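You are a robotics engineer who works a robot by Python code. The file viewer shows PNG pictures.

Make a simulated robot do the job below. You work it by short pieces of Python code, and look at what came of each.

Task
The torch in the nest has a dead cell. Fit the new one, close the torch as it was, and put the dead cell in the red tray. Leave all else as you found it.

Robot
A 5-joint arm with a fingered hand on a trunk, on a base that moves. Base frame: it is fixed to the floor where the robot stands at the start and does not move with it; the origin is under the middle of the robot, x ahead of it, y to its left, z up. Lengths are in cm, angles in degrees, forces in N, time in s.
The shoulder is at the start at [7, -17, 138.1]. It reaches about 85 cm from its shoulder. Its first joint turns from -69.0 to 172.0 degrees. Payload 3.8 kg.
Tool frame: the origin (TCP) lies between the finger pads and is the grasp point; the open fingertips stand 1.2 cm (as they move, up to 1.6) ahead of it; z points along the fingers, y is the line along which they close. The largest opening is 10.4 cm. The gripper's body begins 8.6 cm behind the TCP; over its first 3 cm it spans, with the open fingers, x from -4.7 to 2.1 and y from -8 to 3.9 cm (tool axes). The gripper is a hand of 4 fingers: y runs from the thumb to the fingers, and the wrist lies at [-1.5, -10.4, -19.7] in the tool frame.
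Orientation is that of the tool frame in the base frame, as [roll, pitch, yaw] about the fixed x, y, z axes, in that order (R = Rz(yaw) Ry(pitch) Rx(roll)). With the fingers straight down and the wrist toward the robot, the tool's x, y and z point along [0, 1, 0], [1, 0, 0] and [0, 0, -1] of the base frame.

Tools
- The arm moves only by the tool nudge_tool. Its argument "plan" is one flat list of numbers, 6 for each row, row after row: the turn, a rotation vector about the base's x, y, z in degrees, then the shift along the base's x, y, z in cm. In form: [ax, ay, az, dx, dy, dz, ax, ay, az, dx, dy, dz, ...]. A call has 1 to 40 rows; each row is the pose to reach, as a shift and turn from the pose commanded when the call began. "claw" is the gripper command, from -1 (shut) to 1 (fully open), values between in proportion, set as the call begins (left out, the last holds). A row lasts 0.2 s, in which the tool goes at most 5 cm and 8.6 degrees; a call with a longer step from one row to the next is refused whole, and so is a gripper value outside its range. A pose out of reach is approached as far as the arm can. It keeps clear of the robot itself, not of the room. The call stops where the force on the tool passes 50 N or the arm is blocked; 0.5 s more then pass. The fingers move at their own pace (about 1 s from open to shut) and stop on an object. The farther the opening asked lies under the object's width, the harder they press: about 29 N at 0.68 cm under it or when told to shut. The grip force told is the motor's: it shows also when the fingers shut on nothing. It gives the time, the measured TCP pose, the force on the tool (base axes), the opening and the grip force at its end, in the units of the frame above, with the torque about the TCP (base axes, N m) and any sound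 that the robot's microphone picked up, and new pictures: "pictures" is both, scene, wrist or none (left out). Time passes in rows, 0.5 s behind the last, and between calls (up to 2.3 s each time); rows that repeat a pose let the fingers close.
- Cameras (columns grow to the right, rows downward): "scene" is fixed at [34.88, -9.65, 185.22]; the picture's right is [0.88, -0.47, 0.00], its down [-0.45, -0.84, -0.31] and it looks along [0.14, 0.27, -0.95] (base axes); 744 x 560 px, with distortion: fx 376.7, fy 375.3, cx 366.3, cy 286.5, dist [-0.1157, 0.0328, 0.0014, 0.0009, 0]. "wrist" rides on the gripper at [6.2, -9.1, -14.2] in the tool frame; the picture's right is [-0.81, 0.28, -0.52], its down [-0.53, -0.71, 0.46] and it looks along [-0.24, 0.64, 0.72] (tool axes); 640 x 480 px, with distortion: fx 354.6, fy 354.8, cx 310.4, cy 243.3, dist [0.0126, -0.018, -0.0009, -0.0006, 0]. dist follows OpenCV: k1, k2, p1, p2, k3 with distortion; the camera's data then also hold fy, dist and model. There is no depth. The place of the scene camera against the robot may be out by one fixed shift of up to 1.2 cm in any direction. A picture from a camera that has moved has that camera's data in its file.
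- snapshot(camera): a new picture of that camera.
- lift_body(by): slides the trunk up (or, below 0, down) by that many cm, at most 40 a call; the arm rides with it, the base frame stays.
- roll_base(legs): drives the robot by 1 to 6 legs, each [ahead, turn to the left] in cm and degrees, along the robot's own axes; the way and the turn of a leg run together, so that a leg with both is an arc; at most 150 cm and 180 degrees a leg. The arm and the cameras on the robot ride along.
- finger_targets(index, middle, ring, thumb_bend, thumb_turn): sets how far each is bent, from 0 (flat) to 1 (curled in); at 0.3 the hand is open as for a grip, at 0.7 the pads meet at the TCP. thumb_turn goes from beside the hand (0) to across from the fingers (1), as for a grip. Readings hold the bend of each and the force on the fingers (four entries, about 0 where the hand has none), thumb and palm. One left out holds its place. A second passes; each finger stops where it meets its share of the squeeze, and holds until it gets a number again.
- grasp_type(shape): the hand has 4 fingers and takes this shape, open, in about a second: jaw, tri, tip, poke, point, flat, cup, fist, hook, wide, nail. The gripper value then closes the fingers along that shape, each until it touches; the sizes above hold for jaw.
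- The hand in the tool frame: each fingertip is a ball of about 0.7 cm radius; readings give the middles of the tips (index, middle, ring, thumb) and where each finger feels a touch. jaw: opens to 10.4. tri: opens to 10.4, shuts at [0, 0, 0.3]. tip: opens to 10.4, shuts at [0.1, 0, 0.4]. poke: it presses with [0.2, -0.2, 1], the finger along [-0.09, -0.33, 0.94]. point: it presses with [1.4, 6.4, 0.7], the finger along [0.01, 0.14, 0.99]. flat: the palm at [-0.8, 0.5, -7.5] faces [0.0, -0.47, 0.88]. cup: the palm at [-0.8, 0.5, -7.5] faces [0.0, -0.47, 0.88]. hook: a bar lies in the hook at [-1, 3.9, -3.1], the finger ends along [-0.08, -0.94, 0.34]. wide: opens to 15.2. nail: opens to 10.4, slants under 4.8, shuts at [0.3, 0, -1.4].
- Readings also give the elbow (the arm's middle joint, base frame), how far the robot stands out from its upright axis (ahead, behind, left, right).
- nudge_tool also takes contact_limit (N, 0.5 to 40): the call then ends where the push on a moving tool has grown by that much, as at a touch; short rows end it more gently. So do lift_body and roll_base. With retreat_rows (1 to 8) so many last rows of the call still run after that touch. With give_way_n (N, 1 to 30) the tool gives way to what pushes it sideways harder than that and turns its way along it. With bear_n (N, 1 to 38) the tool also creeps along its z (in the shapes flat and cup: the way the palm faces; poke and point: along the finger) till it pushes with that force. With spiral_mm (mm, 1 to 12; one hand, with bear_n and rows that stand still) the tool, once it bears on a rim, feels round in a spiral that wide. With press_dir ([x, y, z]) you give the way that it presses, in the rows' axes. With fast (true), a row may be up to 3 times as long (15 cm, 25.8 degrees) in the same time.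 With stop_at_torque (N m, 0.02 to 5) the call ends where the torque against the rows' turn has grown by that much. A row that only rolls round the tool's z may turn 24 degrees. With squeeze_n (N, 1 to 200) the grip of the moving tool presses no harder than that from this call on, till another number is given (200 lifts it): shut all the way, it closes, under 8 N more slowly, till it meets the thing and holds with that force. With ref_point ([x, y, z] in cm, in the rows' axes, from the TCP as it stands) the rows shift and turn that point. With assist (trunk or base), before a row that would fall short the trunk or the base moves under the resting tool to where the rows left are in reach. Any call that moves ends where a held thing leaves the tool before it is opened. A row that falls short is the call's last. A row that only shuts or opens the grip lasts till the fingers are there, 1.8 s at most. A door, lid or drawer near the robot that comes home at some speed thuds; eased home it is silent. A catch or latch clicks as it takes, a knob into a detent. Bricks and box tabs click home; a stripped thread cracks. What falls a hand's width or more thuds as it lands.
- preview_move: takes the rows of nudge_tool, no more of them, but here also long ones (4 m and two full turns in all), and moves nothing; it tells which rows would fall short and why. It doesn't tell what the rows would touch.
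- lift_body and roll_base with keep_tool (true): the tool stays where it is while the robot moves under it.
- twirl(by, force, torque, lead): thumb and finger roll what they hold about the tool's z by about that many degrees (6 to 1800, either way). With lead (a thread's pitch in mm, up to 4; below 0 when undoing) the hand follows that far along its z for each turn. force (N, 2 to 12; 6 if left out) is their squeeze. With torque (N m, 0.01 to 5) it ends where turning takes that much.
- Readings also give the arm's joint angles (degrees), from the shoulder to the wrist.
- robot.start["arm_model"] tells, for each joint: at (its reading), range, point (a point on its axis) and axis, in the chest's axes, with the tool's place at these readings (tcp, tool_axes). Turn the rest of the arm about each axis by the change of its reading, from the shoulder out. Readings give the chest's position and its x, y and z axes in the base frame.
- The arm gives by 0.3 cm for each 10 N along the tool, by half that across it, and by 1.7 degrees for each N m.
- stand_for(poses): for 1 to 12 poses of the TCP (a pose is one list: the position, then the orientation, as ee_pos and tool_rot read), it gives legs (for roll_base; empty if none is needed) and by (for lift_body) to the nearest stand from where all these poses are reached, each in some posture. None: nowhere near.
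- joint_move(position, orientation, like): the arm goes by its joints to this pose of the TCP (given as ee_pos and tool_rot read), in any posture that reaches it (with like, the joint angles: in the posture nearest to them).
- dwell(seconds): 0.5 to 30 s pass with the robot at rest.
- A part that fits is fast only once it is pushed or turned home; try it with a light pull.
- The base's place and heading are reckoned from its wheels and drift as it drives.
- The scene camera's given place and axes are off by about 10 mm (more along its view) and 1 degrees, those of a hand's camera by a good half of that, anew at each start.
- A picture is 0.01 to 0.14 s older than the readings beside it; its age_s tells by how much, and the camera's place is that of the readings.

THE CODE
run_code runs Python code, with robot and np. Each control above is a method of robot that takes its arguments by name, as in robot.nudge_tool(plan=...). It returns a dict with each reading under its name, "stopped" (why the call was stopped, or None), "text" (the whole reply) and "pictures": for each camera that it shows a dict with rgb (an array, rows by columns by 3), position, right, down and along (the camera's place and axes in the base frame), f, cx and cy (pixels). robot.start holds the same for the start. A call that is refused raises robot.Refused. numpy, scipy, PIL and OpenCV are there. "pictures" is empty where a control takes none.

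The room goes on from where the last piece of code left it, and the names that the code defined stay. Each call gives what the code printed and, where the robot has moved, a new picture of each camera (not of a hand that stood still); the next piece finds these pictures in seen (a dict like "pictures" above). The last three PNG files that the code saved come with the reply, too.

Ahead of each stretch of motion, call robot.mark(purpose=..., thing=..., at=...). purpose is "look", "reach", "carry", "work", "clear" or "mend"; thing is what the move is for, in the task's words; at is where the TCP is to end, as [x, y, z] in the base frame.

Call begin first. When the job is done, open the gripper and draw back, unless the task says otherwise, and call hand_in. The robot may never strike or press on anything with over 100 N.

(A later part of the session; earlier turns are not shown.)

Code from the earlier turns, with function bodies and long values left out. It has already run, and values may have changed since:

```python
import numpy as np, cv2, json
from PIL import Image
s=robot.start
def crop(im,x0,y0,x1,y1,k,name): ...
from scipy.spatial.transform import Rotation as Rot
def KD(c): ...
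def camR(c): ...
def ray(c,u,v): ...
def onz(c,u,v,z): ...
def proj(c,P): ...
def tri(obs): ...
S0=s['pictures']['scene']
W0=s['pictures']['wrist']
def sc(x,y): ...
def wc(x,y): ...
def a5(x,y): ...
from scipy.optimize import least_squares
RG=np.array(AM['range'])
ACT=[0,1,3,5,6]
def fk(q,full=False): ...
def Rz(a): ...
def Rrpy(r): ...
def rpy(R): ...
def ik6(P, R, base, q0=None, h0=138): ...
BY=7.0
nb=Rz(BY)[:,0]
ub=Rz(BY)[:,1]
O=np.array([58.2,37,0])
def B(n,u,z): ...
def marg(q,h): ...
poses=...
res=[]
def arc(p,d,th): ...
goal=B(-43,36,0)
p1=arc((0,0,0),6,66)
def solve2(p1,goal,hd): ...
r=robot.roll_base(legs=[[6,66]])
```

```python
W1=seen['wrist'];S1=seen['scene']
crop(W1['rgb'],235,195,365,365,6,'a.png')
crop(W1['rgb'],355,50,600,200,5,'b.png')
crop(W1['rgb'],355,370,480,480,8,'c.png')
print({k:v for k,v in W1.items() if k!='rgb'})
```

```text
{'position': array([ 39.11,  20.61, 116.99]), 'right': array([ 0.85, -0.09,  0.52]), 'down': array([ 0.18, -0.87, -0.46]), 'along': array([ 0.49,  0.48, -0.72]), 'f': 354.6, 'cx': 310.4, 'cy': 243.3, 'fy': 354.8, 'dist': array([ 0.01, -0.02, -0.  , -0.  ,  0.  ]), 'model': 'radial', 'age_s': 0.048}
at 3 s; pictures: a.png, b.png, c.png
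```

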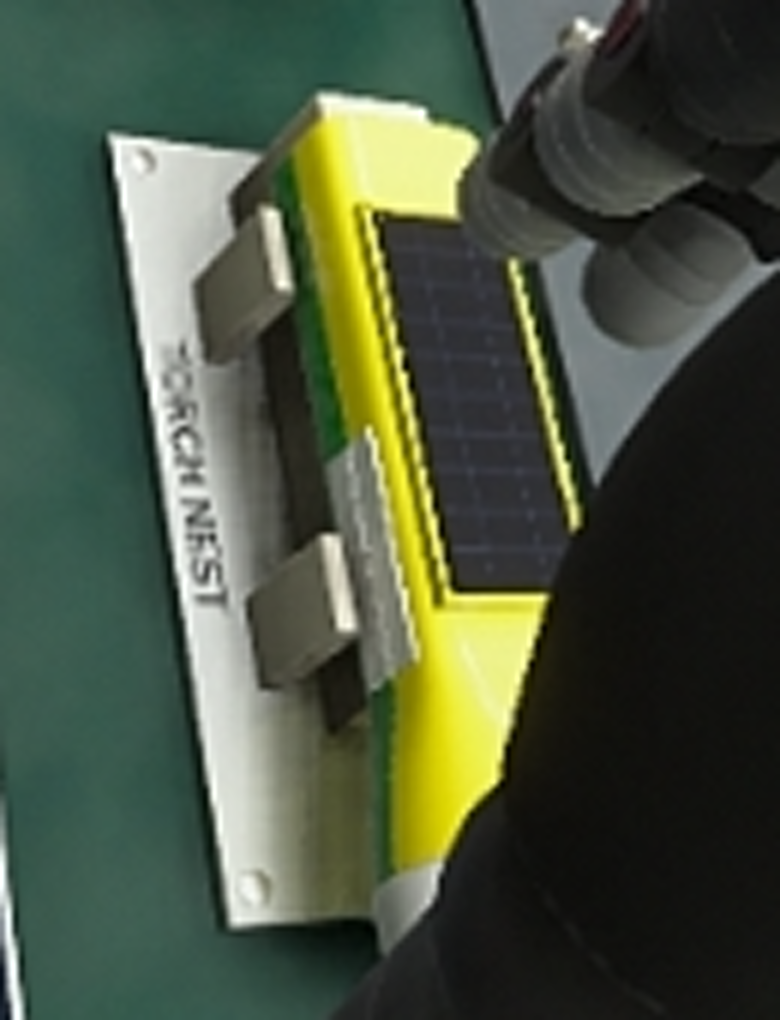

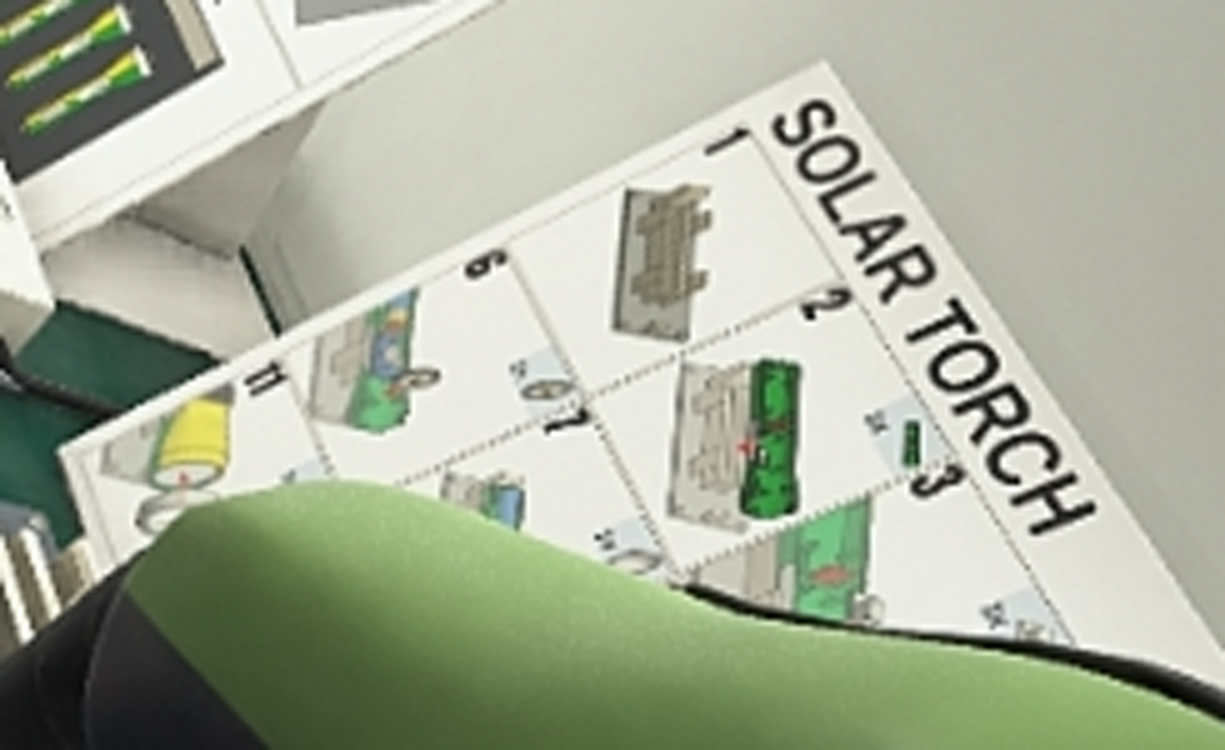

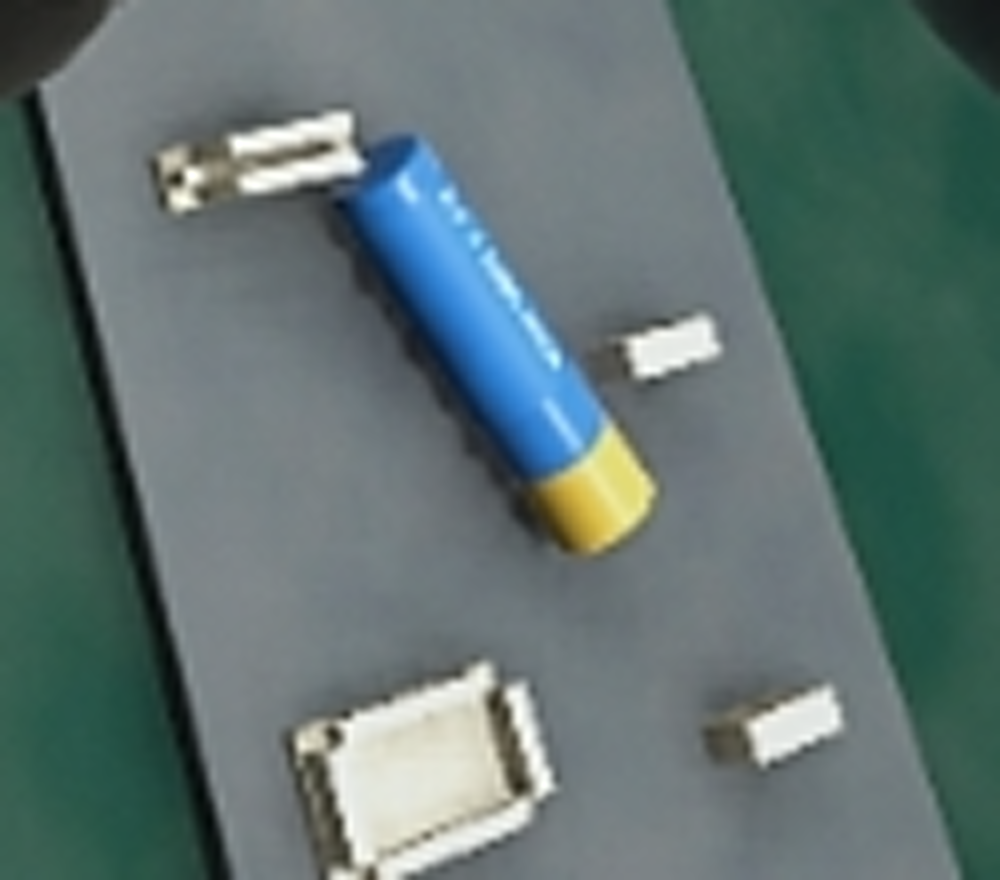

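```python
p1=tuple(r['robot x, y, heading'])
legs=solve2(p1,goal,25);print(legs)
p=p1
for L in legs:
    for k in range(1,6):
        pp=arc(p,L[0]*k/5,L[1]*k/5);h=np.array([pp[0],pp[1],0])+Rz(pp[2])@[39.5,-30,0]
        print(np.round(pp,1),'base n',round((np.array([pp[0],pp[1],0])-O)@nb,1),'hand n,u',np.round([(h-O)@nb,(h-O)@ub],1))
    p=arc(p,*L)
r=robot.roll_base(legs=[[float(a),float(b)] for a,b in legs])
print(r['text'])
```

```text
[[np.float64(52.927577236282836), np.float64(45.84411950875447)], [np.float64(15.0), np.float64(-86.34411950875446)]]
[ 8.3 13.3 74.7] base n -52.5 hand n,u [-9.7  7.7]
[10.2 23.7 83.8] base n -49.2 hand n,u [-11.   24.2]
[10.5 34.2 93. ] base n -47.7 hand n,u [-15.   40.4]
[  9.1  44.7 102.2] base n -47.8 hand n,u [-21.5  55.7]
[  6.1  54.8 111.3] base n -49.6 hand n,u [-30.3  69.8]
[ 5.4 57.8 94.1] base n -49.9 hand n,u [-17.9  65. ]
[ 5.6 60.7 76.8] base n -49.3 hand n,u [-7.5 56.7]
[ 6.8 63.5 59.5] base n -47.8 hand n,u [ 0.  45.7]
[ 8.6 65.8 42.3] base n -45.7 hand n,u [ 3.9 33. ]
[11.1 67.5 25. ] base n -43.0 hand n,u [ 3.8 19.7]
t: 10.2
ee_pos: [60.31, 57.02, 102.82]
tool_rot: [-179.9, 0.0, 115.5]
wrist_force: [-0.4, -0.7, 0.5]
torque: [-0.01, 0.0, -0.02]
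grip_width: 10.34
grip_force: 0.0
shape: jaw
bend: [0.3, 0.3, 0.3, 0.3, 0.97]
finger forces: [0.1, 0.0, 0.0, 0.0, 0.0, 0.1]
fingertips: [[0.57, 5.77, 0.31], [-1.03, 5.94, 0.41], [-2.82, 5.92, -0.01], [0.02, -5.87, 0.26]]
joint angles: [-53.0, 119.8, 0.0, 133.3, 0.0, -43.3, 119.8]
elbow: [51.7, 34.7, 145.76]
trunk travel left (down, up): [-83.3, 10.7]
robot x, y, heading: [11.76, 67.13, 25.6]
stands out: [47.1, 27.2, 30.9, 54.5]
chest position: [11.82, 67.18, 137.99]
chest axes: [[0.9027, 0.4303, -0.0003], [-0.4303, 0.9027, 0.0], [0.0002, 0.0001, 1.0]]
at 10 s; pictures: scene, wrist
```

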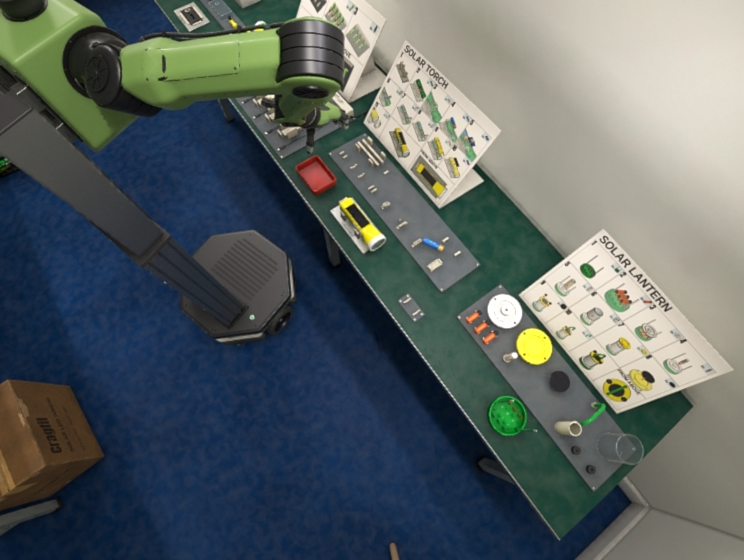

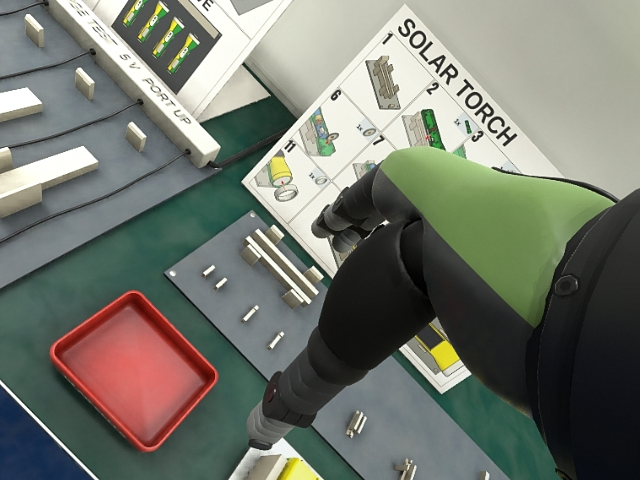

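```python
W2=seen['wrist'];S2=seen['scene']
crop(W2['rgb'],245,130,345,220,10,'a.png')
crop(W2['rgb'],290,30,500,175,6,'b.png')
crop(W2['rgb'],160,200,340,370,6,'c.png')
BASE=r['robot x, y, heading'];print(r['chest position'])
```

```text
[11.82, 67.18, 137.99]
at 10 s; pictures: a.png, b.png, c.png
```

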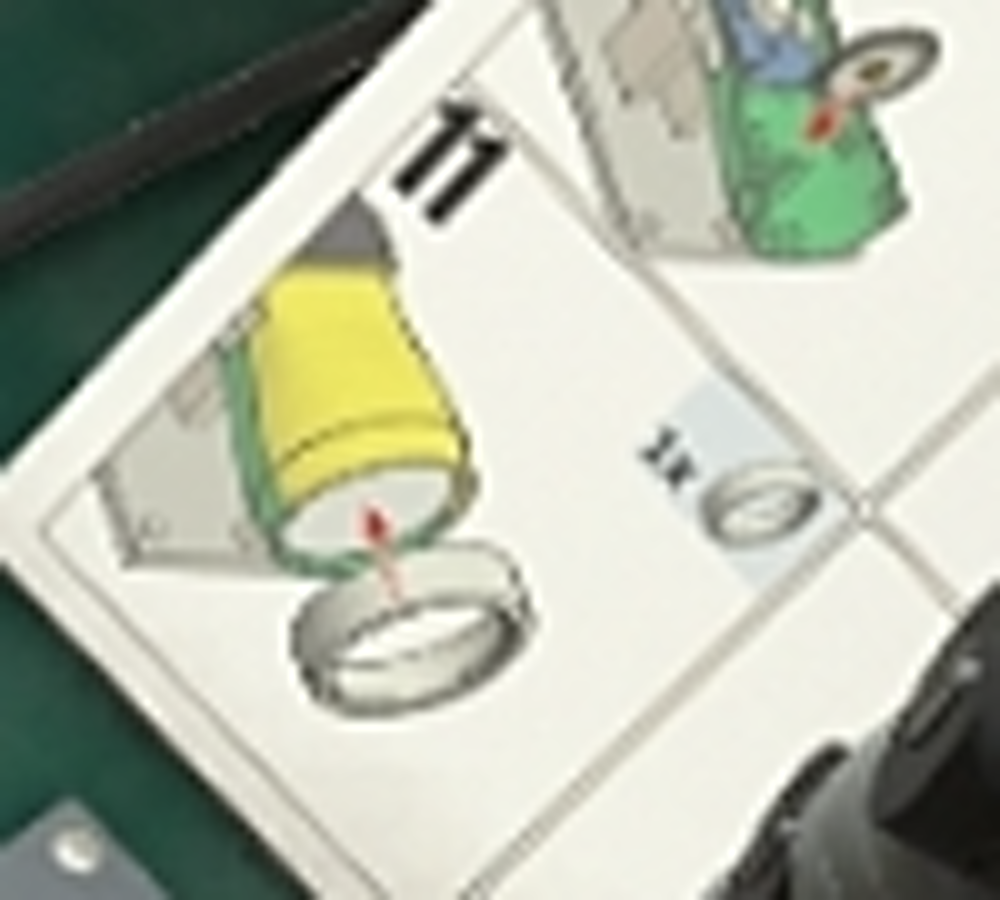

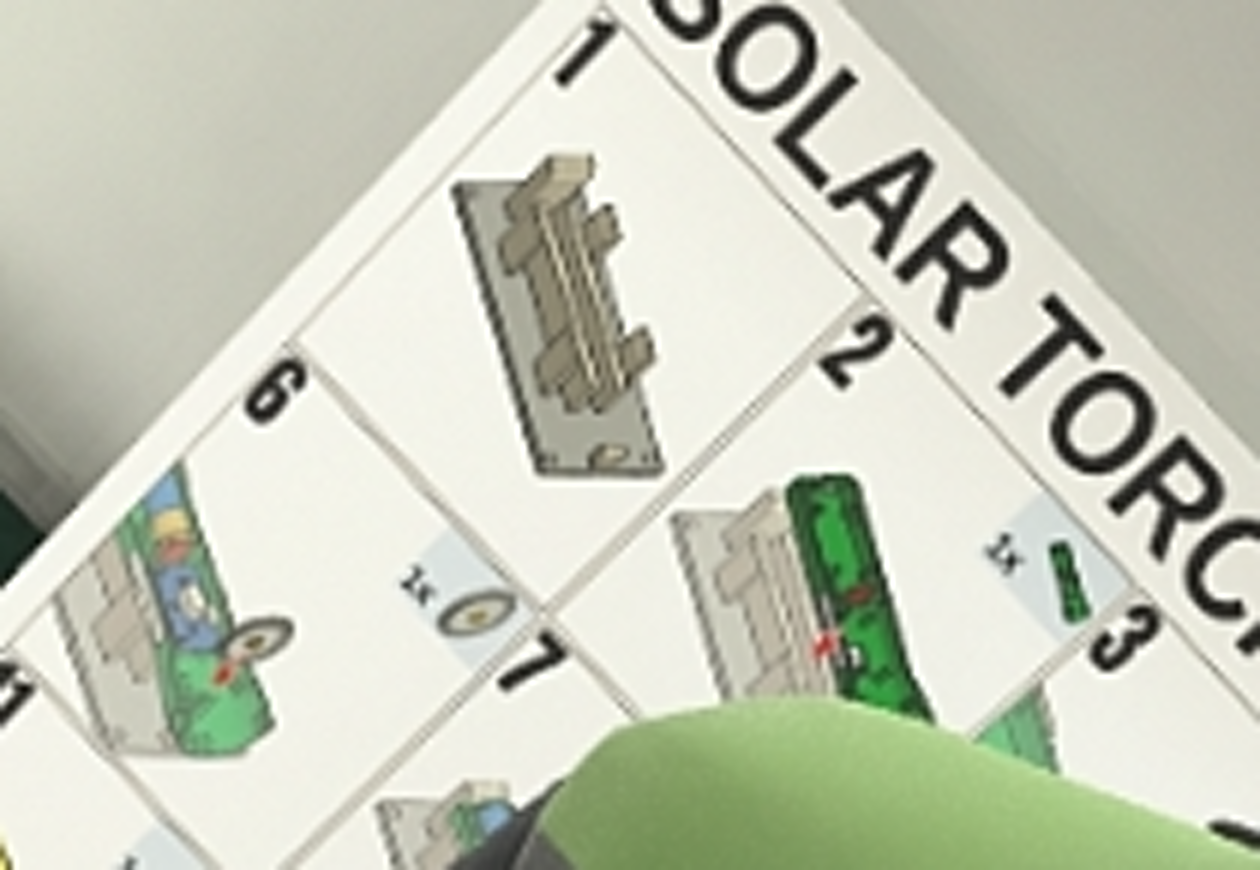

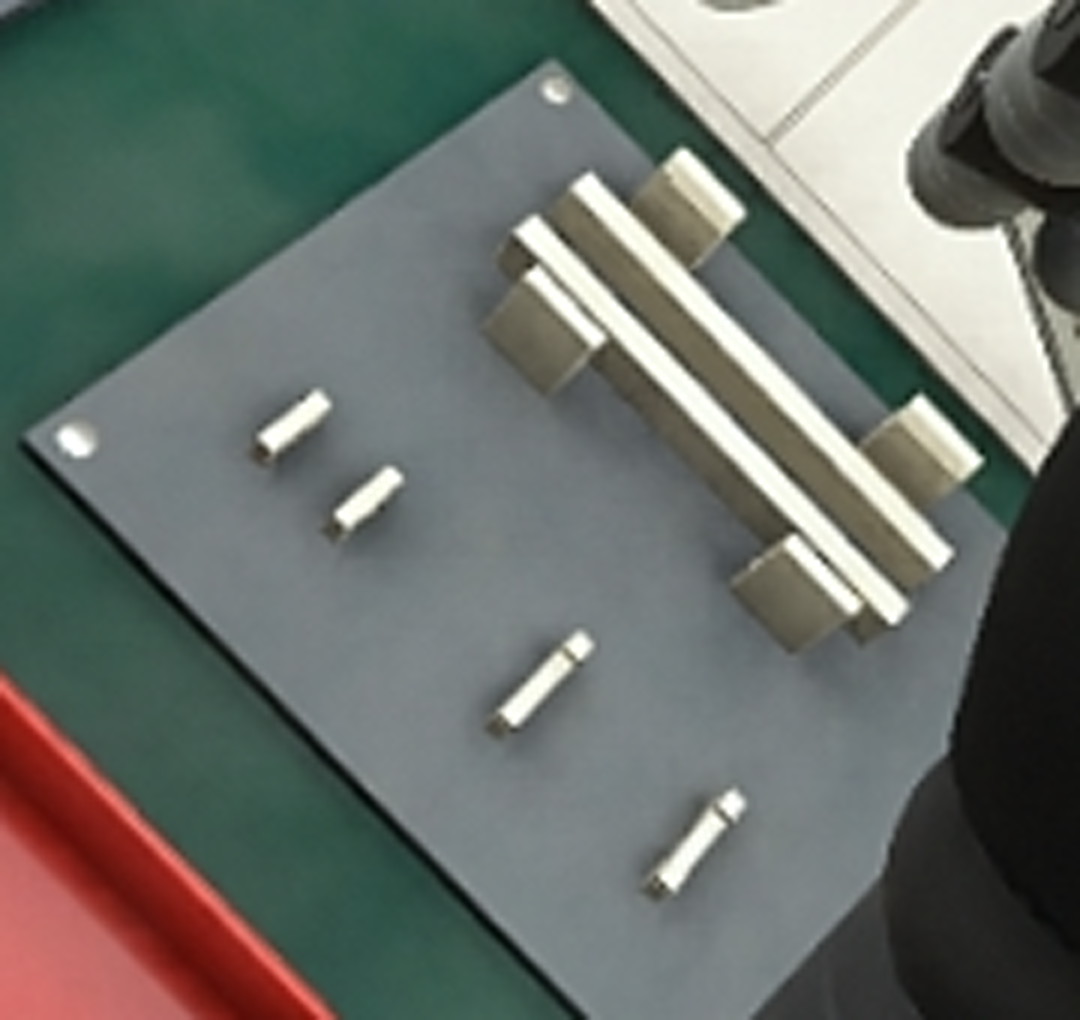

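```python
BASE=(11.82,67.18,25.5)
print(tri([(S0,405.5,40.5),(W2,405.5,3),(W1,519.5,62)]),tri([(S0,363,122),(W2,241,182)]),tri([(S0,440,208),(W2,442,393)]))
def ori(yaw,tilt=0,pitch=0):
    # tilt>0: fingers swing toward tool y (about tool x); pitch>0: fingers swing toward tool x
    return Rrpy([180,0,yaw])@Rot.from_euler('x',-tilt,degrees=True).as_matrix()@Rot.from_euler('y',pitch,degrees=True).as_matrix()
for name,P,yw in [('now',r['ee_pos'],115.5),('mid',B(0,3,101),97),('above',B(0,-9,97),97),('ring',B(0,-9,85),97),('ringout',B(0,-13,85),97),('f1',B(10.5,-22,85),97),('shell',B(0,0,86),97),('cellin',B(0,3,85),97),('cell',B(14.3,-16.9,82.5),124),('tray',B(-1,22,85),97),('f3',B(18,-10,85),97)]:
    print(name,[ (t,round(h),round(e,1)) for t in (-20,-10,0,10,20) for q,h,e in [ik6(P,ori(yw,t),BASE)]])
class St: pass
st=St();st.P=np.array(r['ee_pos']);st.R=Rrpy(r['tool_rot'])
def rows_to(wps,step=3.0,ang=6.0,ease=True):
    # wps: list of (P,R); rounded, eased path from the commanded pose
    Ps=[st.P]+[np.array(w[0],float) for w in wps];Rs=[st.R]+[w[1] for w in wps]
    L=[max(np.linalg.norm(Ps[i+1]-Ps[i])/step,np.degrees(Rot.from_matrix(Rs[i+1]@Rs[i].T).magnitude())/ang,1e-6) for i in range(len(wps))]
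    cum=np.r_[0,np.cumsum(L)];tot=cum[-1]
    n=int(np.ceil(tot*(1.25 if ease else 1)-1e-6));n=max(n,1)
    out=[]
    for k in range(1,n+1):
        x=k/n
        if ease and n>2: x=0.5*x+0.5*(3*x*x-2*x**3)
        t=x*tot;i=min(np.searchsorted(cum,t,side='right')-1,len(L)-1);f=(t-cum[i])/L[i]
        P=Ps[i]+(Ps[i+1]-Ps[i])*f;R=Rot.from_rotvec(Rot.from_matrix(Rs[i+1]@Rs[i].T).as_rotvec()*f).as_matrix()@Rs[i]
        out.append(np.r_[Rot.from_matrix(R@st.R.T).as_rotvec(degrees=True),P-st.P])
    return np.array(out)
def flat(rows): return [round(float(v),4) for v in np.ravel(rows)]
def prev(wps,**k): 
    p=robot.preview_move(plan=flat(rows_to(wps,**k)));print(p['text']);return p
prev([(B(0,3,101),ori(97))]);prev([(B(0,-9,97),ori(97))]);prev([(B(0,-9,97),ori(97)),(B(0,-9,85),ori(97))])
```

```text
(array([ 94.67,  75.74, 105.6 ]), [0.65, 0.32, 0.86]) (array([77.69, 72.45, 83.35]), [0.63, 0.63]) (array([85.34, 33.14, 79.9 ]), [1.34, 1.34])
now [(-20, 144, np.float64(2.4)), (-10, 143, np.float64(0.0)), (0, 138, np.float64(0.0)), (10, 136, np.float64(0.0)), (20, 145, np.float64(0.0))]
mid [(-20, 149, np.float64(4.4)), (-10, 149, np.float64(0.0)), (0, 149, np.float64(0.8)), (10, 149, np.float64(4.1)), (20, 149, np.float64(8.1))]
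above [(-20, 147, np.float64(4.1)), (-10, 147, np.float64(0.0)), (0, 149, np.float64(0.7)), (10, 149, np.float64(3.7)), (20, 149, np.float64(6.8))]
ring [(-20, 135, np.float64(4.1)), (-10, 135, np.float64(0.0)), (0, 138, np.float64(0.0)), (10, 145, np.float64(0.0)), (20, 149, np.float64(1.3))]
ringout [(-20, 134, np.float64(4.0)), (-10, 135, np.float64(0.0)), (0, 137, np.float64(0.0)), (10, 143, np.float64(0.0)), (20, 148, np.float64(0.0))]
f1 [(-20, 121, np.float64(4.5)), (-10, 123, np.float64(0.0)), (0, 125, np.float64(0.0)), (10, 127, np.float64(0.0)), (20, 130, np.float64(0.0))]
shell [(-20, 135, np.float64(4.3)), (-10, 135, np.float64(0.0)), (0, 137, np.float64(0.0)), (10, 149, np.float64(0.6)), (20, 149, np.float64(3.9))]
cellin [(-20, 133, np.float64(4.4)), (-10, 133, np.float64(0.0)), (0, 134, np.float64(0.0)), (10, 149, np.float64(0.8)), (20, 149, np.float64(4.0))]
cell [(-20, 115, np.float64(3.1)), (-10, 116, np.float64(0.0)), (0, 116, np.float64(0.0)), (10, 116, np.float64(0.0)), (20, 116, np.float64(0.0))]
tray [(-20, 125, np.float64(4.8)), (-10, 123, np.float64(2.5)), (0, 121, np.float64(0.9)), (10, 119, np.float64(3.6)), (20, 120, np.float64(4.5))]
f3 [(-20, 121, np.float64(4.9)), (-10, 123, np.float64(0.8)), (0, 123, np.float64(0.0)), (10, 123, np.float64(0.0)), (20, 126, np.float64(0.0))]
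would fall short: row 1, 2, 3, 4, 5, 6, 7, 8 (row 1: the arm can't take that pose from this posture; short by 1.2 cm and 1.0 degrees; no clear posture reaches the last pose from here; with assist the robot looks for a place from which the rows are in reach)
fingertips at the last pose, as now bent (base frame): [[63.5, 41.3, 100.7], [63.8, 39.7, 100.6], [64.0, 38.0, 101.0], [51.9, 39.3, 100.8]]
would fall short: row 1, 2, 3, 4, 5, 6, 7, 8, 9, 10, 11, 12, 13 (row 1: the arm can't take that pose from this posture; short by 0.8 cm and 0.0 degrees; no clear posture reaches the last pose from here; with assist the robot looks for a place from which the rows are in reach)
fingertips at the last pose, as now bent (base frame): [[64.9, 29.4, 96.7], [65.2, 27.8, 96.6], [65.4, 26.1, 97.0], [53.4, 27.4, 96.8]]
would fall short: row 1, 2, 3, 4, 5, 6, 7, 8, 9, 10, 11, 12, 13, 14, 15, 16, 17, 18 (row 1: the arm can't take that pose from this posture; short by 0.8 cm and 0.0 degrees; another posture of the arm reaches the last pose; with assist the robot looks for a place from which the rows are in reach)
fingertips at the last pose, as now bent (base frame): [[64.9, 29.4, 84.7], [65.2, 27.8, 84.6], [65.4, 26.1, 85.0], [53.4, 27.4, 84.8]]
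at 10 s; pictures: scene, wrist
```

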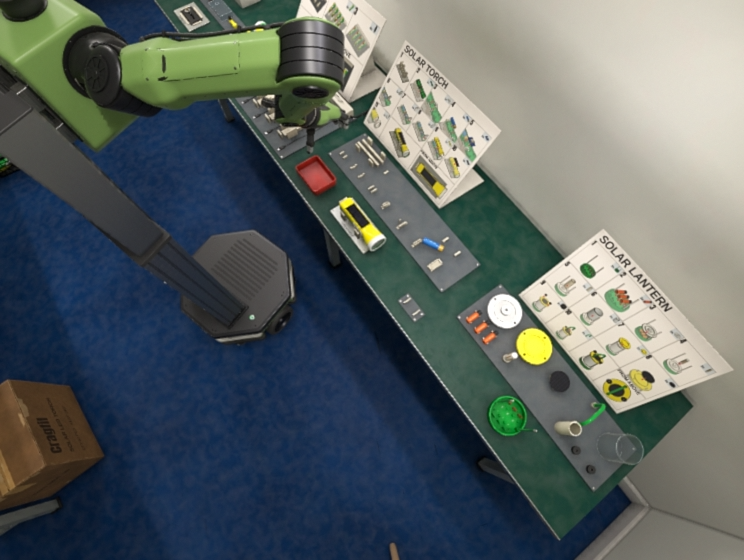

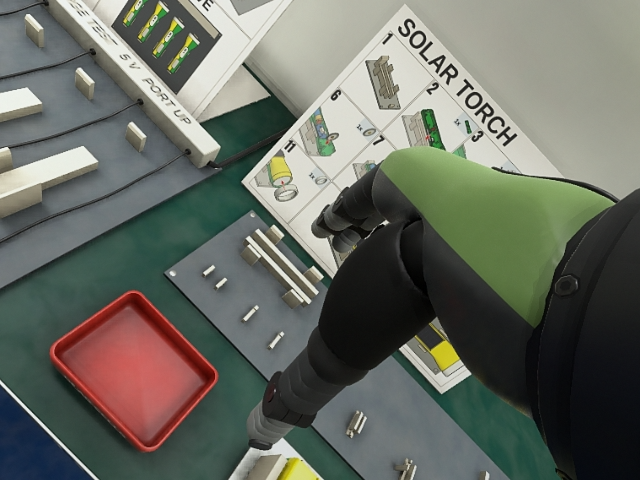

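```python
def pv(rows):
    p=robot.preview_move(plan=flat(rows));return p['text'].split('\n')[0]
for dz,n in [(-1,1),(-2,1),(-4,1),(-4,8),(-8,16),(-12,24),(-20,40),(4,8),(8,16)]:
    print(dz,n,pv([[0,0,0,0,0,dz*(k+1)/n] for k in range(n)]))
# a path in joint space at fixed trunk height
qn=np.array(r['joint angles'])
def world(q,h,base=None):
    base=base or BASE
    p,R=fk(q);Rb=Rz(base[2]);return Rb@(p+[0,0,h])+[base[0],base[1],0],Rb@R
print(world(qn,138),st.P)
qg,hg,e=ik6(B(0,-9,85),ori(97),BASE);print(qg,hg)
P0,Rr0=world(qn,138)
rows=[]
for k in range(1,21):
    P,R=world(qn+(qg-qn)*k/20,138);rows.append(np.r_[Rot.from_matrix(R@Rr0.T).as_rotvec(degrees=True),P-P0])
print(pv(rows))
```

```text
-1 1 would fall short: row 1 (row 1: the arm can't take that pose from this posture; short by 0.9 cm and 0.0 degrees; no clear posture reaches the last pose from here; with assist the robot looks for a place from which the rows are in reach)
-2 1 would fall short: row 1 (row 1: the arm can't take that pose from this posture; short by 1.8 cm and 0.0 degrees; no clear posture reaches the last pose from here; it does with the tool turned by [-28.0, 10.0, 0.0] degrees about the base axes; with assist the robot looks for a place from which the rows are in reach)
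-4 1 would fall short: row 1 (row 1: the arm can't take that pose from this posture; short by 3.8 cm and 0.0 degrees; no clear posture reaches the last pose from here; it does with the tool turned by [-28.0, 10.0, 0.0] degrees about the base axes; with assist the robot looks for a place from which the rows are in reach)
-4 8 would fall short: row 1, 2, 3, 4, 5, 6, 7, 8 (row 1: the arm can't take that pose from this posture; short by 0.4 cm and 0.0 degrees; no clear posture reaches the last pose from here; it does with the tool turned by [-28.0, 10.0, 0.0] degrees about the base axes; with assist the robot looks for a place from which the rows are in reach)
-8 16 would fall short: row 1, 2, 3, 4, 5, 6, 7, 8, 9, 10, 11, 12, 13, 14, 15, 16 (row 1: the arm can't take that pose from this posture; short by 0.4 cm and 0.0 degrees; no clear posture reaches the last pose from here; with assist the robot looks for a place from which the rows are in reach)
-12 24 would fall short: row 1, 2, 3, 4, 5, 6, 7, 8, 9, 10, 11, 12, 13, 14, 15, 16, 17, 18, 19, 20, 21, 22, 23, 24 (row 1: the arm can't take that pose from this posture; short by 0.4 cm and 0.0 degrees; no clear posture reaches the last pose from here; it does with the base -10.0 cm ahead and 0.0 to the left and the trunk moved by -15.0; with assist the robot looks for a place from which the rows are in reach)
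-20 40 would fall short: row 1, 2, 3, 4, 5, 6, 7, 8, 9, 10, 11, 12, 13, 14, 15, 16, 17, 18, 19, 20, 21, 22, 23, 24, 25, 26, 27, 28, 29, 30, 31, 32, 33, 34, 35, 36, 37, 38, 39, 40 (row 1: the arm can't take that pose from this posture; short by 0.4 cm and 0.0 degrees; the last pose is in reach with the trunk moved by -20.0 cm; with assist the robot looks for a place from which the rows are in reach)
4 8 would fall short: row 1, 2, 3, 4, 5, 6, 7, 8 (row 1: the arm can't take that pose from this posture; short by 0.4 cm and 0.0 degrees; no clear posture reaches the last pose from here; with assist the robot looks for a place from which the rows are in reach)
8 16 would fall short: row 1, 2, 3, 4, 5, 6, 7, 8, 9, 10, 11, 12, 13, 14, 15, 16 (row 1: the arm can't take that pose from this posture; short by 0.4 cm and 0.0 degrees; no clear posture reaches the last pose from here; with assist the robot looks for a place from which the rows are in reach)
(array([ 60.32,  57.19, 102.81]), array([[-0.43,  0.9 ,  0.  ],
       [ 0.9 ,  0.43, -0.  ],
       [-0.  , -0.  , -1.  ]])) [ 60.31  57.02 102.82]
[-50.05  68.44   0.    84.35   0.    -6.19  83.  ] 137.74127253575162
every row is in reach
at 10 s; pictures: scene, wrist
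```

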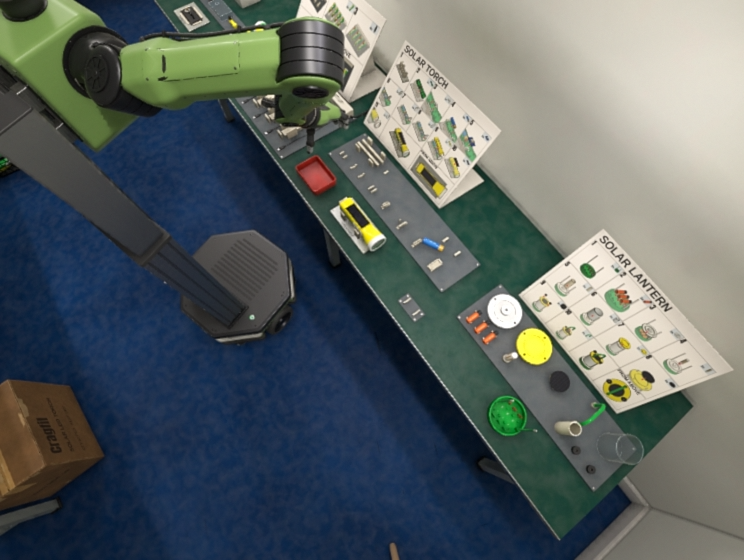

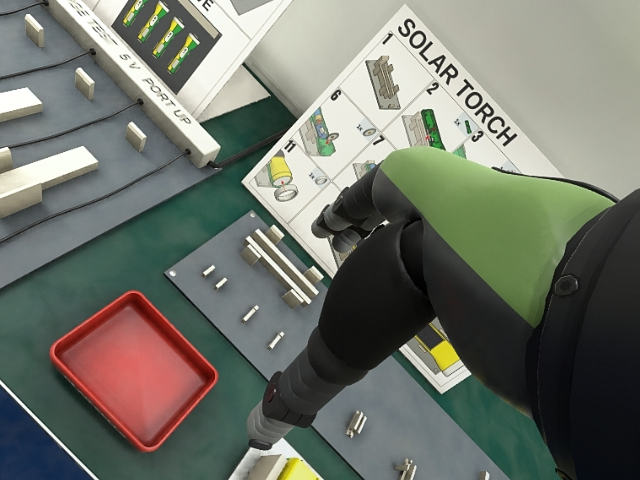

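```python
def ik5(P,R,h,q0,w=(1,1,1),base=None):
    # exact position; orientation error weighted in the target's tool axes
    w=np.array(w,float)
    def f(x):
        q=np.zeros(7);q[ACT]=x;p,rr=world(q,h,base)
        return np.r_[(p-P)*50,Rot.from_matrix(R.T@rr).as_rotvec(degrees=True)*w]
    lo=RG[ACT,0]+0.5;hi=RG[ACT,1]-0.5
    s_=least_squares(f,np.clip(np.array(q0)[ACT],lo+1e-3,hi-1e-3),bounds=(lo,hi))
    q=np.zeros(7);q[ACT]=s_.x;p,rr=world(q,h,base)
    return q,np.linalg.norm(p-P),Rot.from_matrix(R.T@rr).as_rotvec(degrees=True)
# wrist camera in the tool frame
Rt=Rrpy(s['tool_rot']);CP=Rt.T@(W0['position']-np.array(s['ee_pos']));CR=Rt.T@camR(W0);print(CP,CR)
def camat(P,R):
    c={k:W0[k] for k in('f','fy','cx','cy','dist')};M=R@CR
    c.update(position=P+R@CP,right=M[:,0],down=M[:,1],along=M[:,2]);return c
sTL=np.array([94.7,75.7,105.6]);sBL=np.array([77.7,72.4,82]);sBR=np.array([83,32.5,81.5]);sTR=sBR+sTL-sBL
tiles={}
for i in range(15):
    a=(i%5+.5)/5;b=0.1+0.9*(i//5+.5)/3;tiles[i+1]=sTL+(sTR-sTL)*a+(sBL-sTL)*b
ims=[]
for (n,u,z) in [(0,3,99),(-1,-4,96),(0,-9,95),(0,-9,92)]:
    q,e,w=ik5(B(n,u,z),ori(97),138,qn);print((n,u,z),q[ACT],e,w)
    c=camat(*world(q,138));im=W2['rgb'].copy()
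    for k,P in tiles.items():
        x,y=proj(c,P)[0];cv2.putText(im,str(k),(int(x)-6,int(y)+5),0,0.6,(255,0,255),2)
    for uu in(-9,-5,0,5,8.5):
        x,y=proj(c,B(0,uu,87))[0];cv2.circle(im,(int(x),int(y)),8,(0,255,255),-1)
    x,y=proj(c,B(10.5,-22,82))[0];cv2.circle(im,(int(x),int(y)),8,(255,0,0),-1)
    ims.append(im)
Image.fromarray(np.vstack([np.hstack(ims[:2]),np.hstack(ims[2:])])).save('a.png')
```

```text
[  6.21  -9.11 -14.08] [[-0.81 -0.53 -0.24]
 [ 0.28 -0.71  0.64]
 [-0.52  0.45  0.73]]
(0, 3, 99) [-55.66  89.96 133.06 -77.51 101.93] 0.026635980655116135 [ -4.35 -20.5   11.14]
(-1, -4, 96) [-61.43  90.41 123.3  -74.71 103.84] 0.035426712088056214 [ -1.59 -27.46  14.94]
(0, -9, 95) [-62.77  90.43 114.99 -70.54 104.1 ] 0.04189714325067526 [ -1.64 -31.24  16.99]
(0, -9, 92) [-63.67  89.54 109.18 -56.12 104.19] 0.03864280663300456 [  1.88 -24.26  13.11]
at 10 s; pictures: a.png
```

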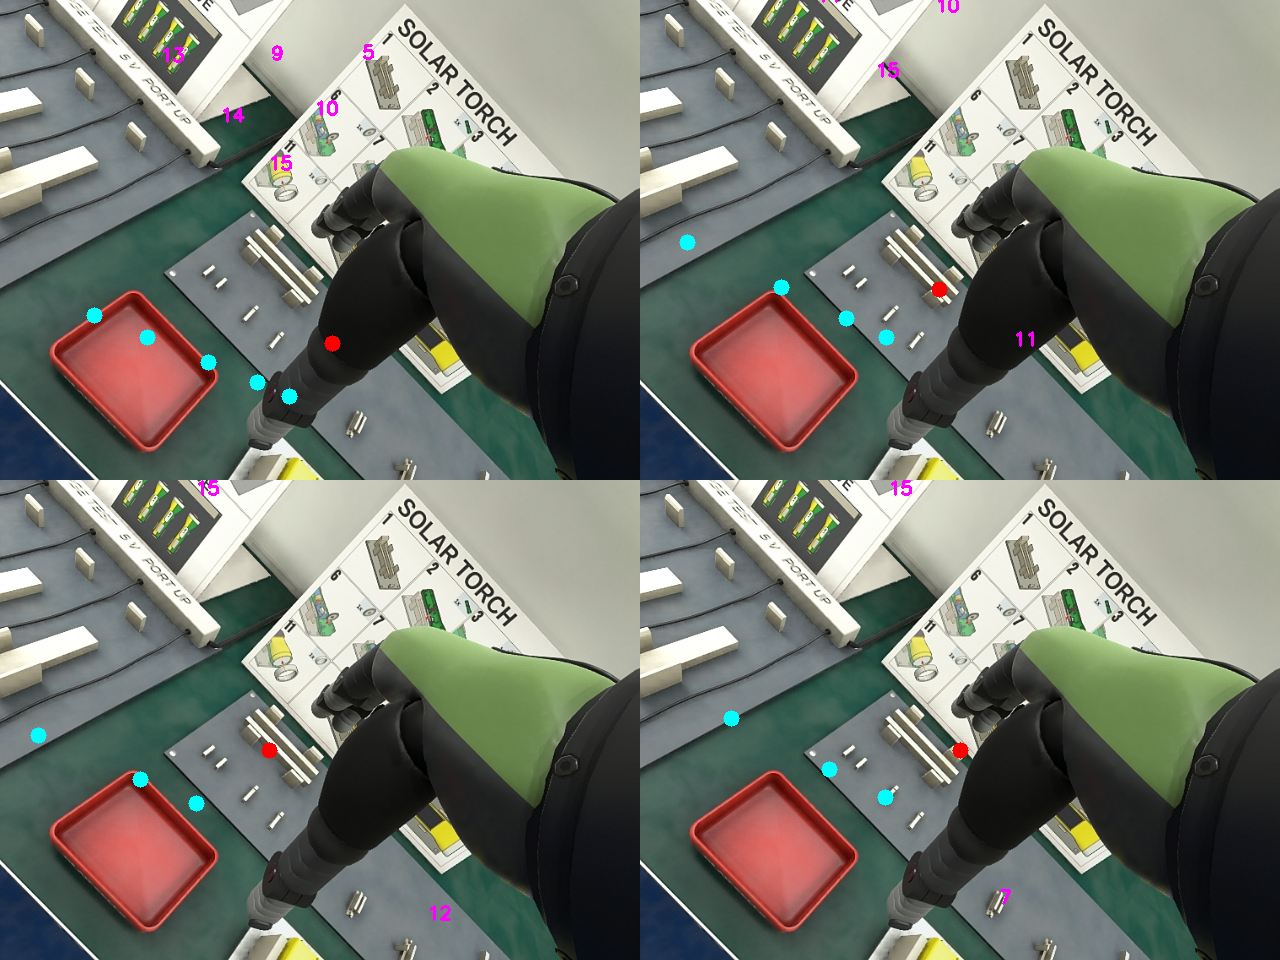

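```python
qg,hg,e=ik6(B(0,-9,85),ori(97),BASE)
ims=[]
for f in (0.3,0.5,0.75,1):
    q=qn+(qg-qn)*f;P,R=world(q,148);print(f,np.round([(P-O)@nb,(P-O)@ub,P[2]],1),rpy(R))
    c=camat(P,R);im=W2['rgb'].copy()
    for k,P in tiles.items():
        x,y=proj(c,P)[0];cv2.putText(im,str(k),(int(x)-6,int(y)+5),0,0.6,(255,0,255),2)
    for uu in(-9,-5,0,5,8.5):
        x,y=proj(c,B(0,uu,87))[0];cv2.circle(im,(int(x),int(y)),8,(0,255,255),-1)
    x,y=proj(c,B(10.5,-22,82))[0];cv2.circle(im,(int(x),int(y)),8,(255,0,0),-1)
    ims.append(im)
Image.fromarray(np.vstack([np.hstack(ims[:2]),np.hstack(ims[2:])])).save('a.png')
```

```text
0.3 [  8.5  11.8 109.1] [178.1   -0.02 109.97]
0.5 [  8.8   5.5 105.9] [177.72   0.02 106.16]
0.75 [  6.2  -2.4 101. ] [178.29   0.07 101.46]
1 [-0.  -9.  95.3] [180.  -0.  97.]
at 10 s; pictures: a.png
```

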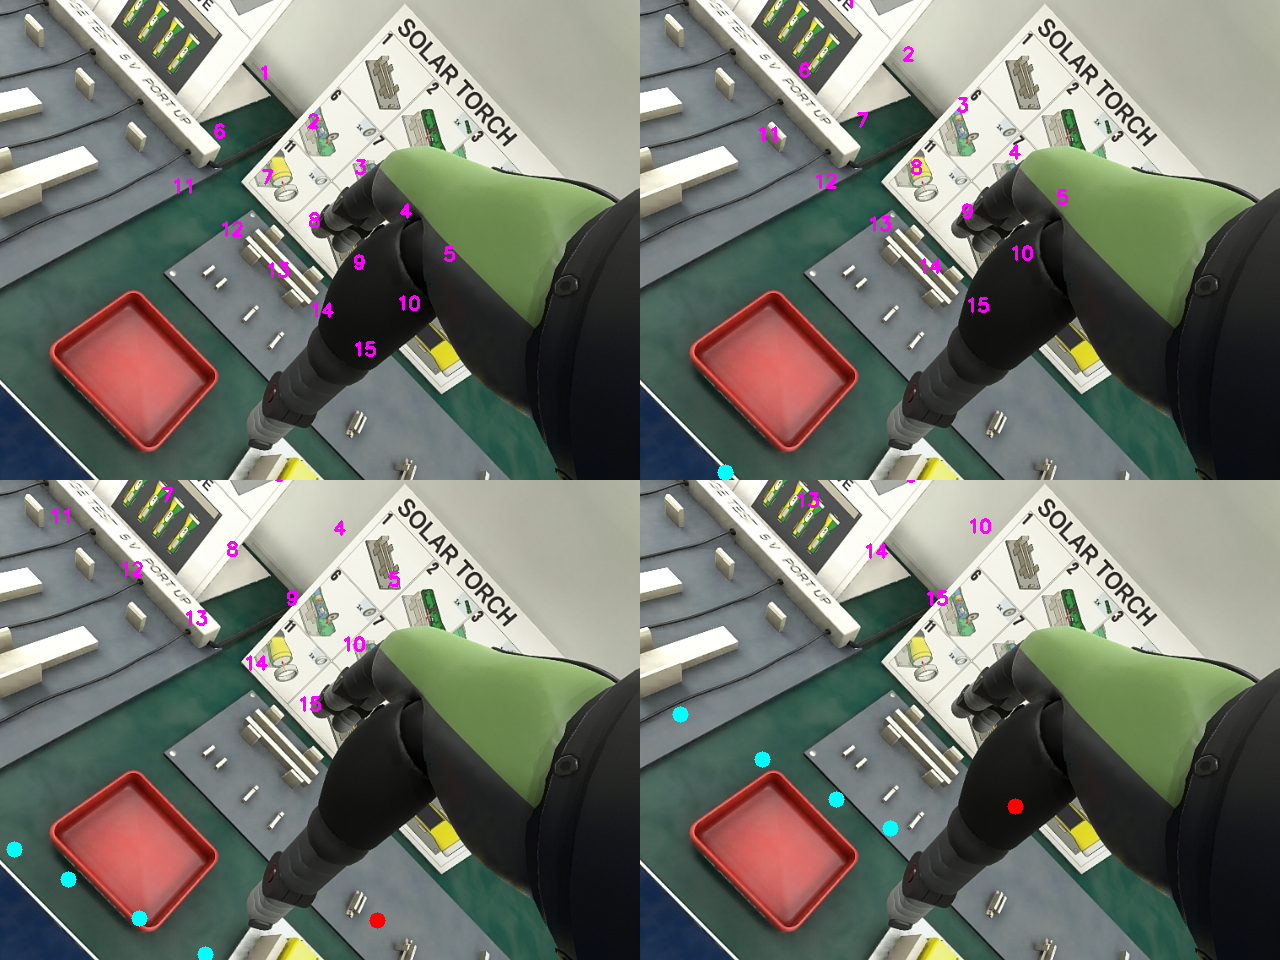

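```python
LOG=[]
def upd(r_,show=True):
    global last
    last=r_;st.P=np.array(r_['ee_pos']);st.R=Rrpy(r_['tool_rot']);st.q=np.array(r_['joint angles']);st.h=r_['chest position'][2]
    if show:
        print('t',r_['t'],'pos',r_['ee_pos'],'rot',r_['tool_rot'],'F',r_['wrist_force'],'T',r_['torque'],'w',r_['grip_width'],'gf',r_['grip_force'],'h',st.h,'q',st.q[ACT],'stop',r_['stopped'])
        known=('t:','ee_pos','tool_rot','wrist_force','torque:','grip_width','grip_force','shape','bend','finger forces','fingertips','joint angles','elbow','trunk travel','robot x','stands out','chest')
        ex=[l for l in r_['text'].split('\n') if l and not l.startswith(known)]
        if ex: print('   ',' | '.join(ex))
    return r_
def easef(n):
    x=np.arange(1,n+1)/n
    return 0.4*x+0.6*(3*x*x-2*x**3) if n>2 else x
def rows_q(qs):
    P0,R0_=world(st.q,st.h);out=[]
    for q in qs:
        P,R=world(q,st.h);out.append(np.r_[Rot.from_matrix(R@R0_.T).as_rotvec(degrees=True),P-P0])
    return np.array(out)
def qline(qg,step=2.8,ang=5):
    P0,Ra=world(st.q,st.h);L=0;A=0
    for k in range(1,11):
        P,R=world(st.q+(qg-st.q)*k/10,st.h);L+=np.linalg.norm(P-P0);A+=np.degrees(Rot.from_matrix(R@Ra.T).magnitude());P0,Ra=P,R
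    n=int(max(np.ceil(L/step),np.ceil(A/ang),1))
    return [st.q+(qg-st.q)*f for f in easef(n)]
def goq(qs,**k):
    rows=rows_q(qs);return upd(robot.nudge_tool(plan=flat(rows),**k))
def lift(by,**k): return upd(robot.lift_body(by=round(float(by),3),**k))
PICS={}
def keep(name):
    p=robot.snapshot(camera='wrist');c=p['pictures']['wrist'] if 'pictures' in p else p
    c=dict(c);c['P']=st.P.copy();c['R']=st.R.copy();c['q']=st.q.copy();c['h']=st.h;c['tips']=last['fingertips'];PICS[name]=c;return c
upd(r,False)
for nm,c,rr in(('W2',W2,r),):
    c=dict(c);c['P']=st.P.copy();c['R']=st.R.copy();c['q']=st.q.copy();c['h']=st.h;c['tips']=r['fingertips'];PICS[nm]=c
robot.mark(purpose="reach",thing="ring at the torch's head",at=[59.3,28.1,85.0])
lift(9)
qm=st.q+(qg-st.q)*0.75
print(pv(rows_q(qline(qm))))
goq(qline(qm))
W3=keep('W3')
```

```text
t 11.8 pos [60.13, 56.98, 111.82] rot [-179.9, 0.0, 115.5] F [0.4, 0.0, 0.2] T [-0.03, 0.01, 0.03] w 10.34 gf 0.0 h 147.09 q [-53.1 119.8 133.3 -43.3 119.8] stop None
every row is in reach
t 14.2 pos [64.58, 35.35, 100.08] rot [178.2, 0.0, 101.5] F [0.3, -0.2, 0.6] T [-0.02, -0.02, 0.02] w 10.34 gf 0.0 h 147.09 q [-50.7  81.2  96.5 -15.3  92.1] stop None
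    joints allow a turn about the tool's z of: [0.0, -10.0]
at 14 s; pictures: scene, wrist
```

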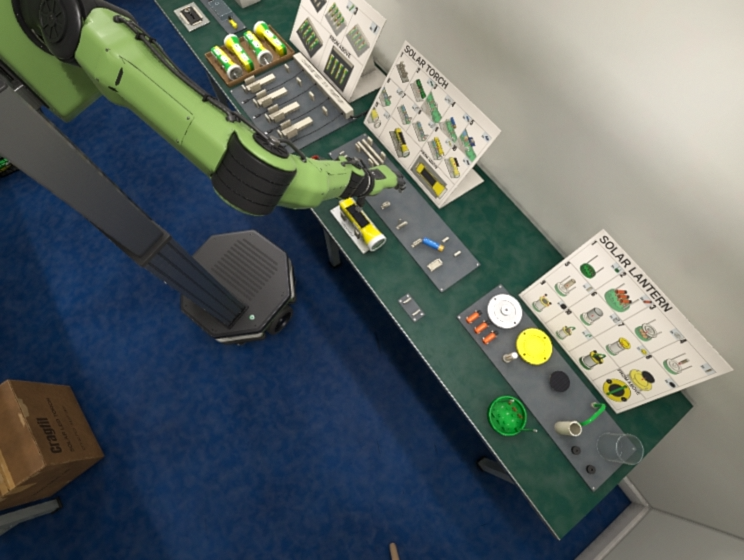

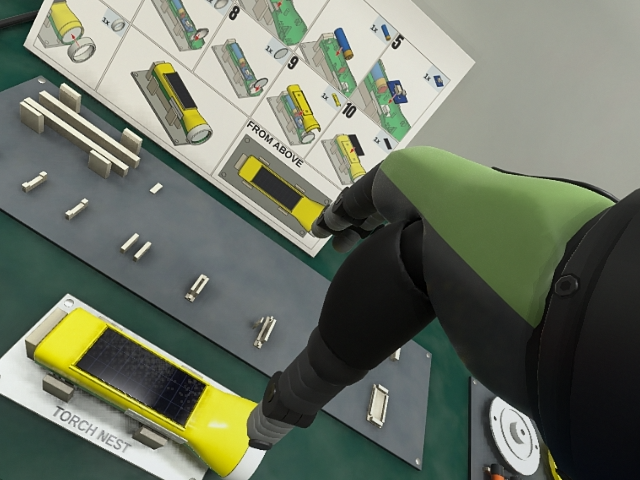

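```python
crop(W3['rgb'],280,10,450,190,6,'a.png')
crop(W3['rgb'],120,0,310,160,6,'b.png')
crop(W3['rgb'],0,280,290,480,4,'c.png')
```

```text
at 14 s; pictures: a.png, b.png, c.png
```

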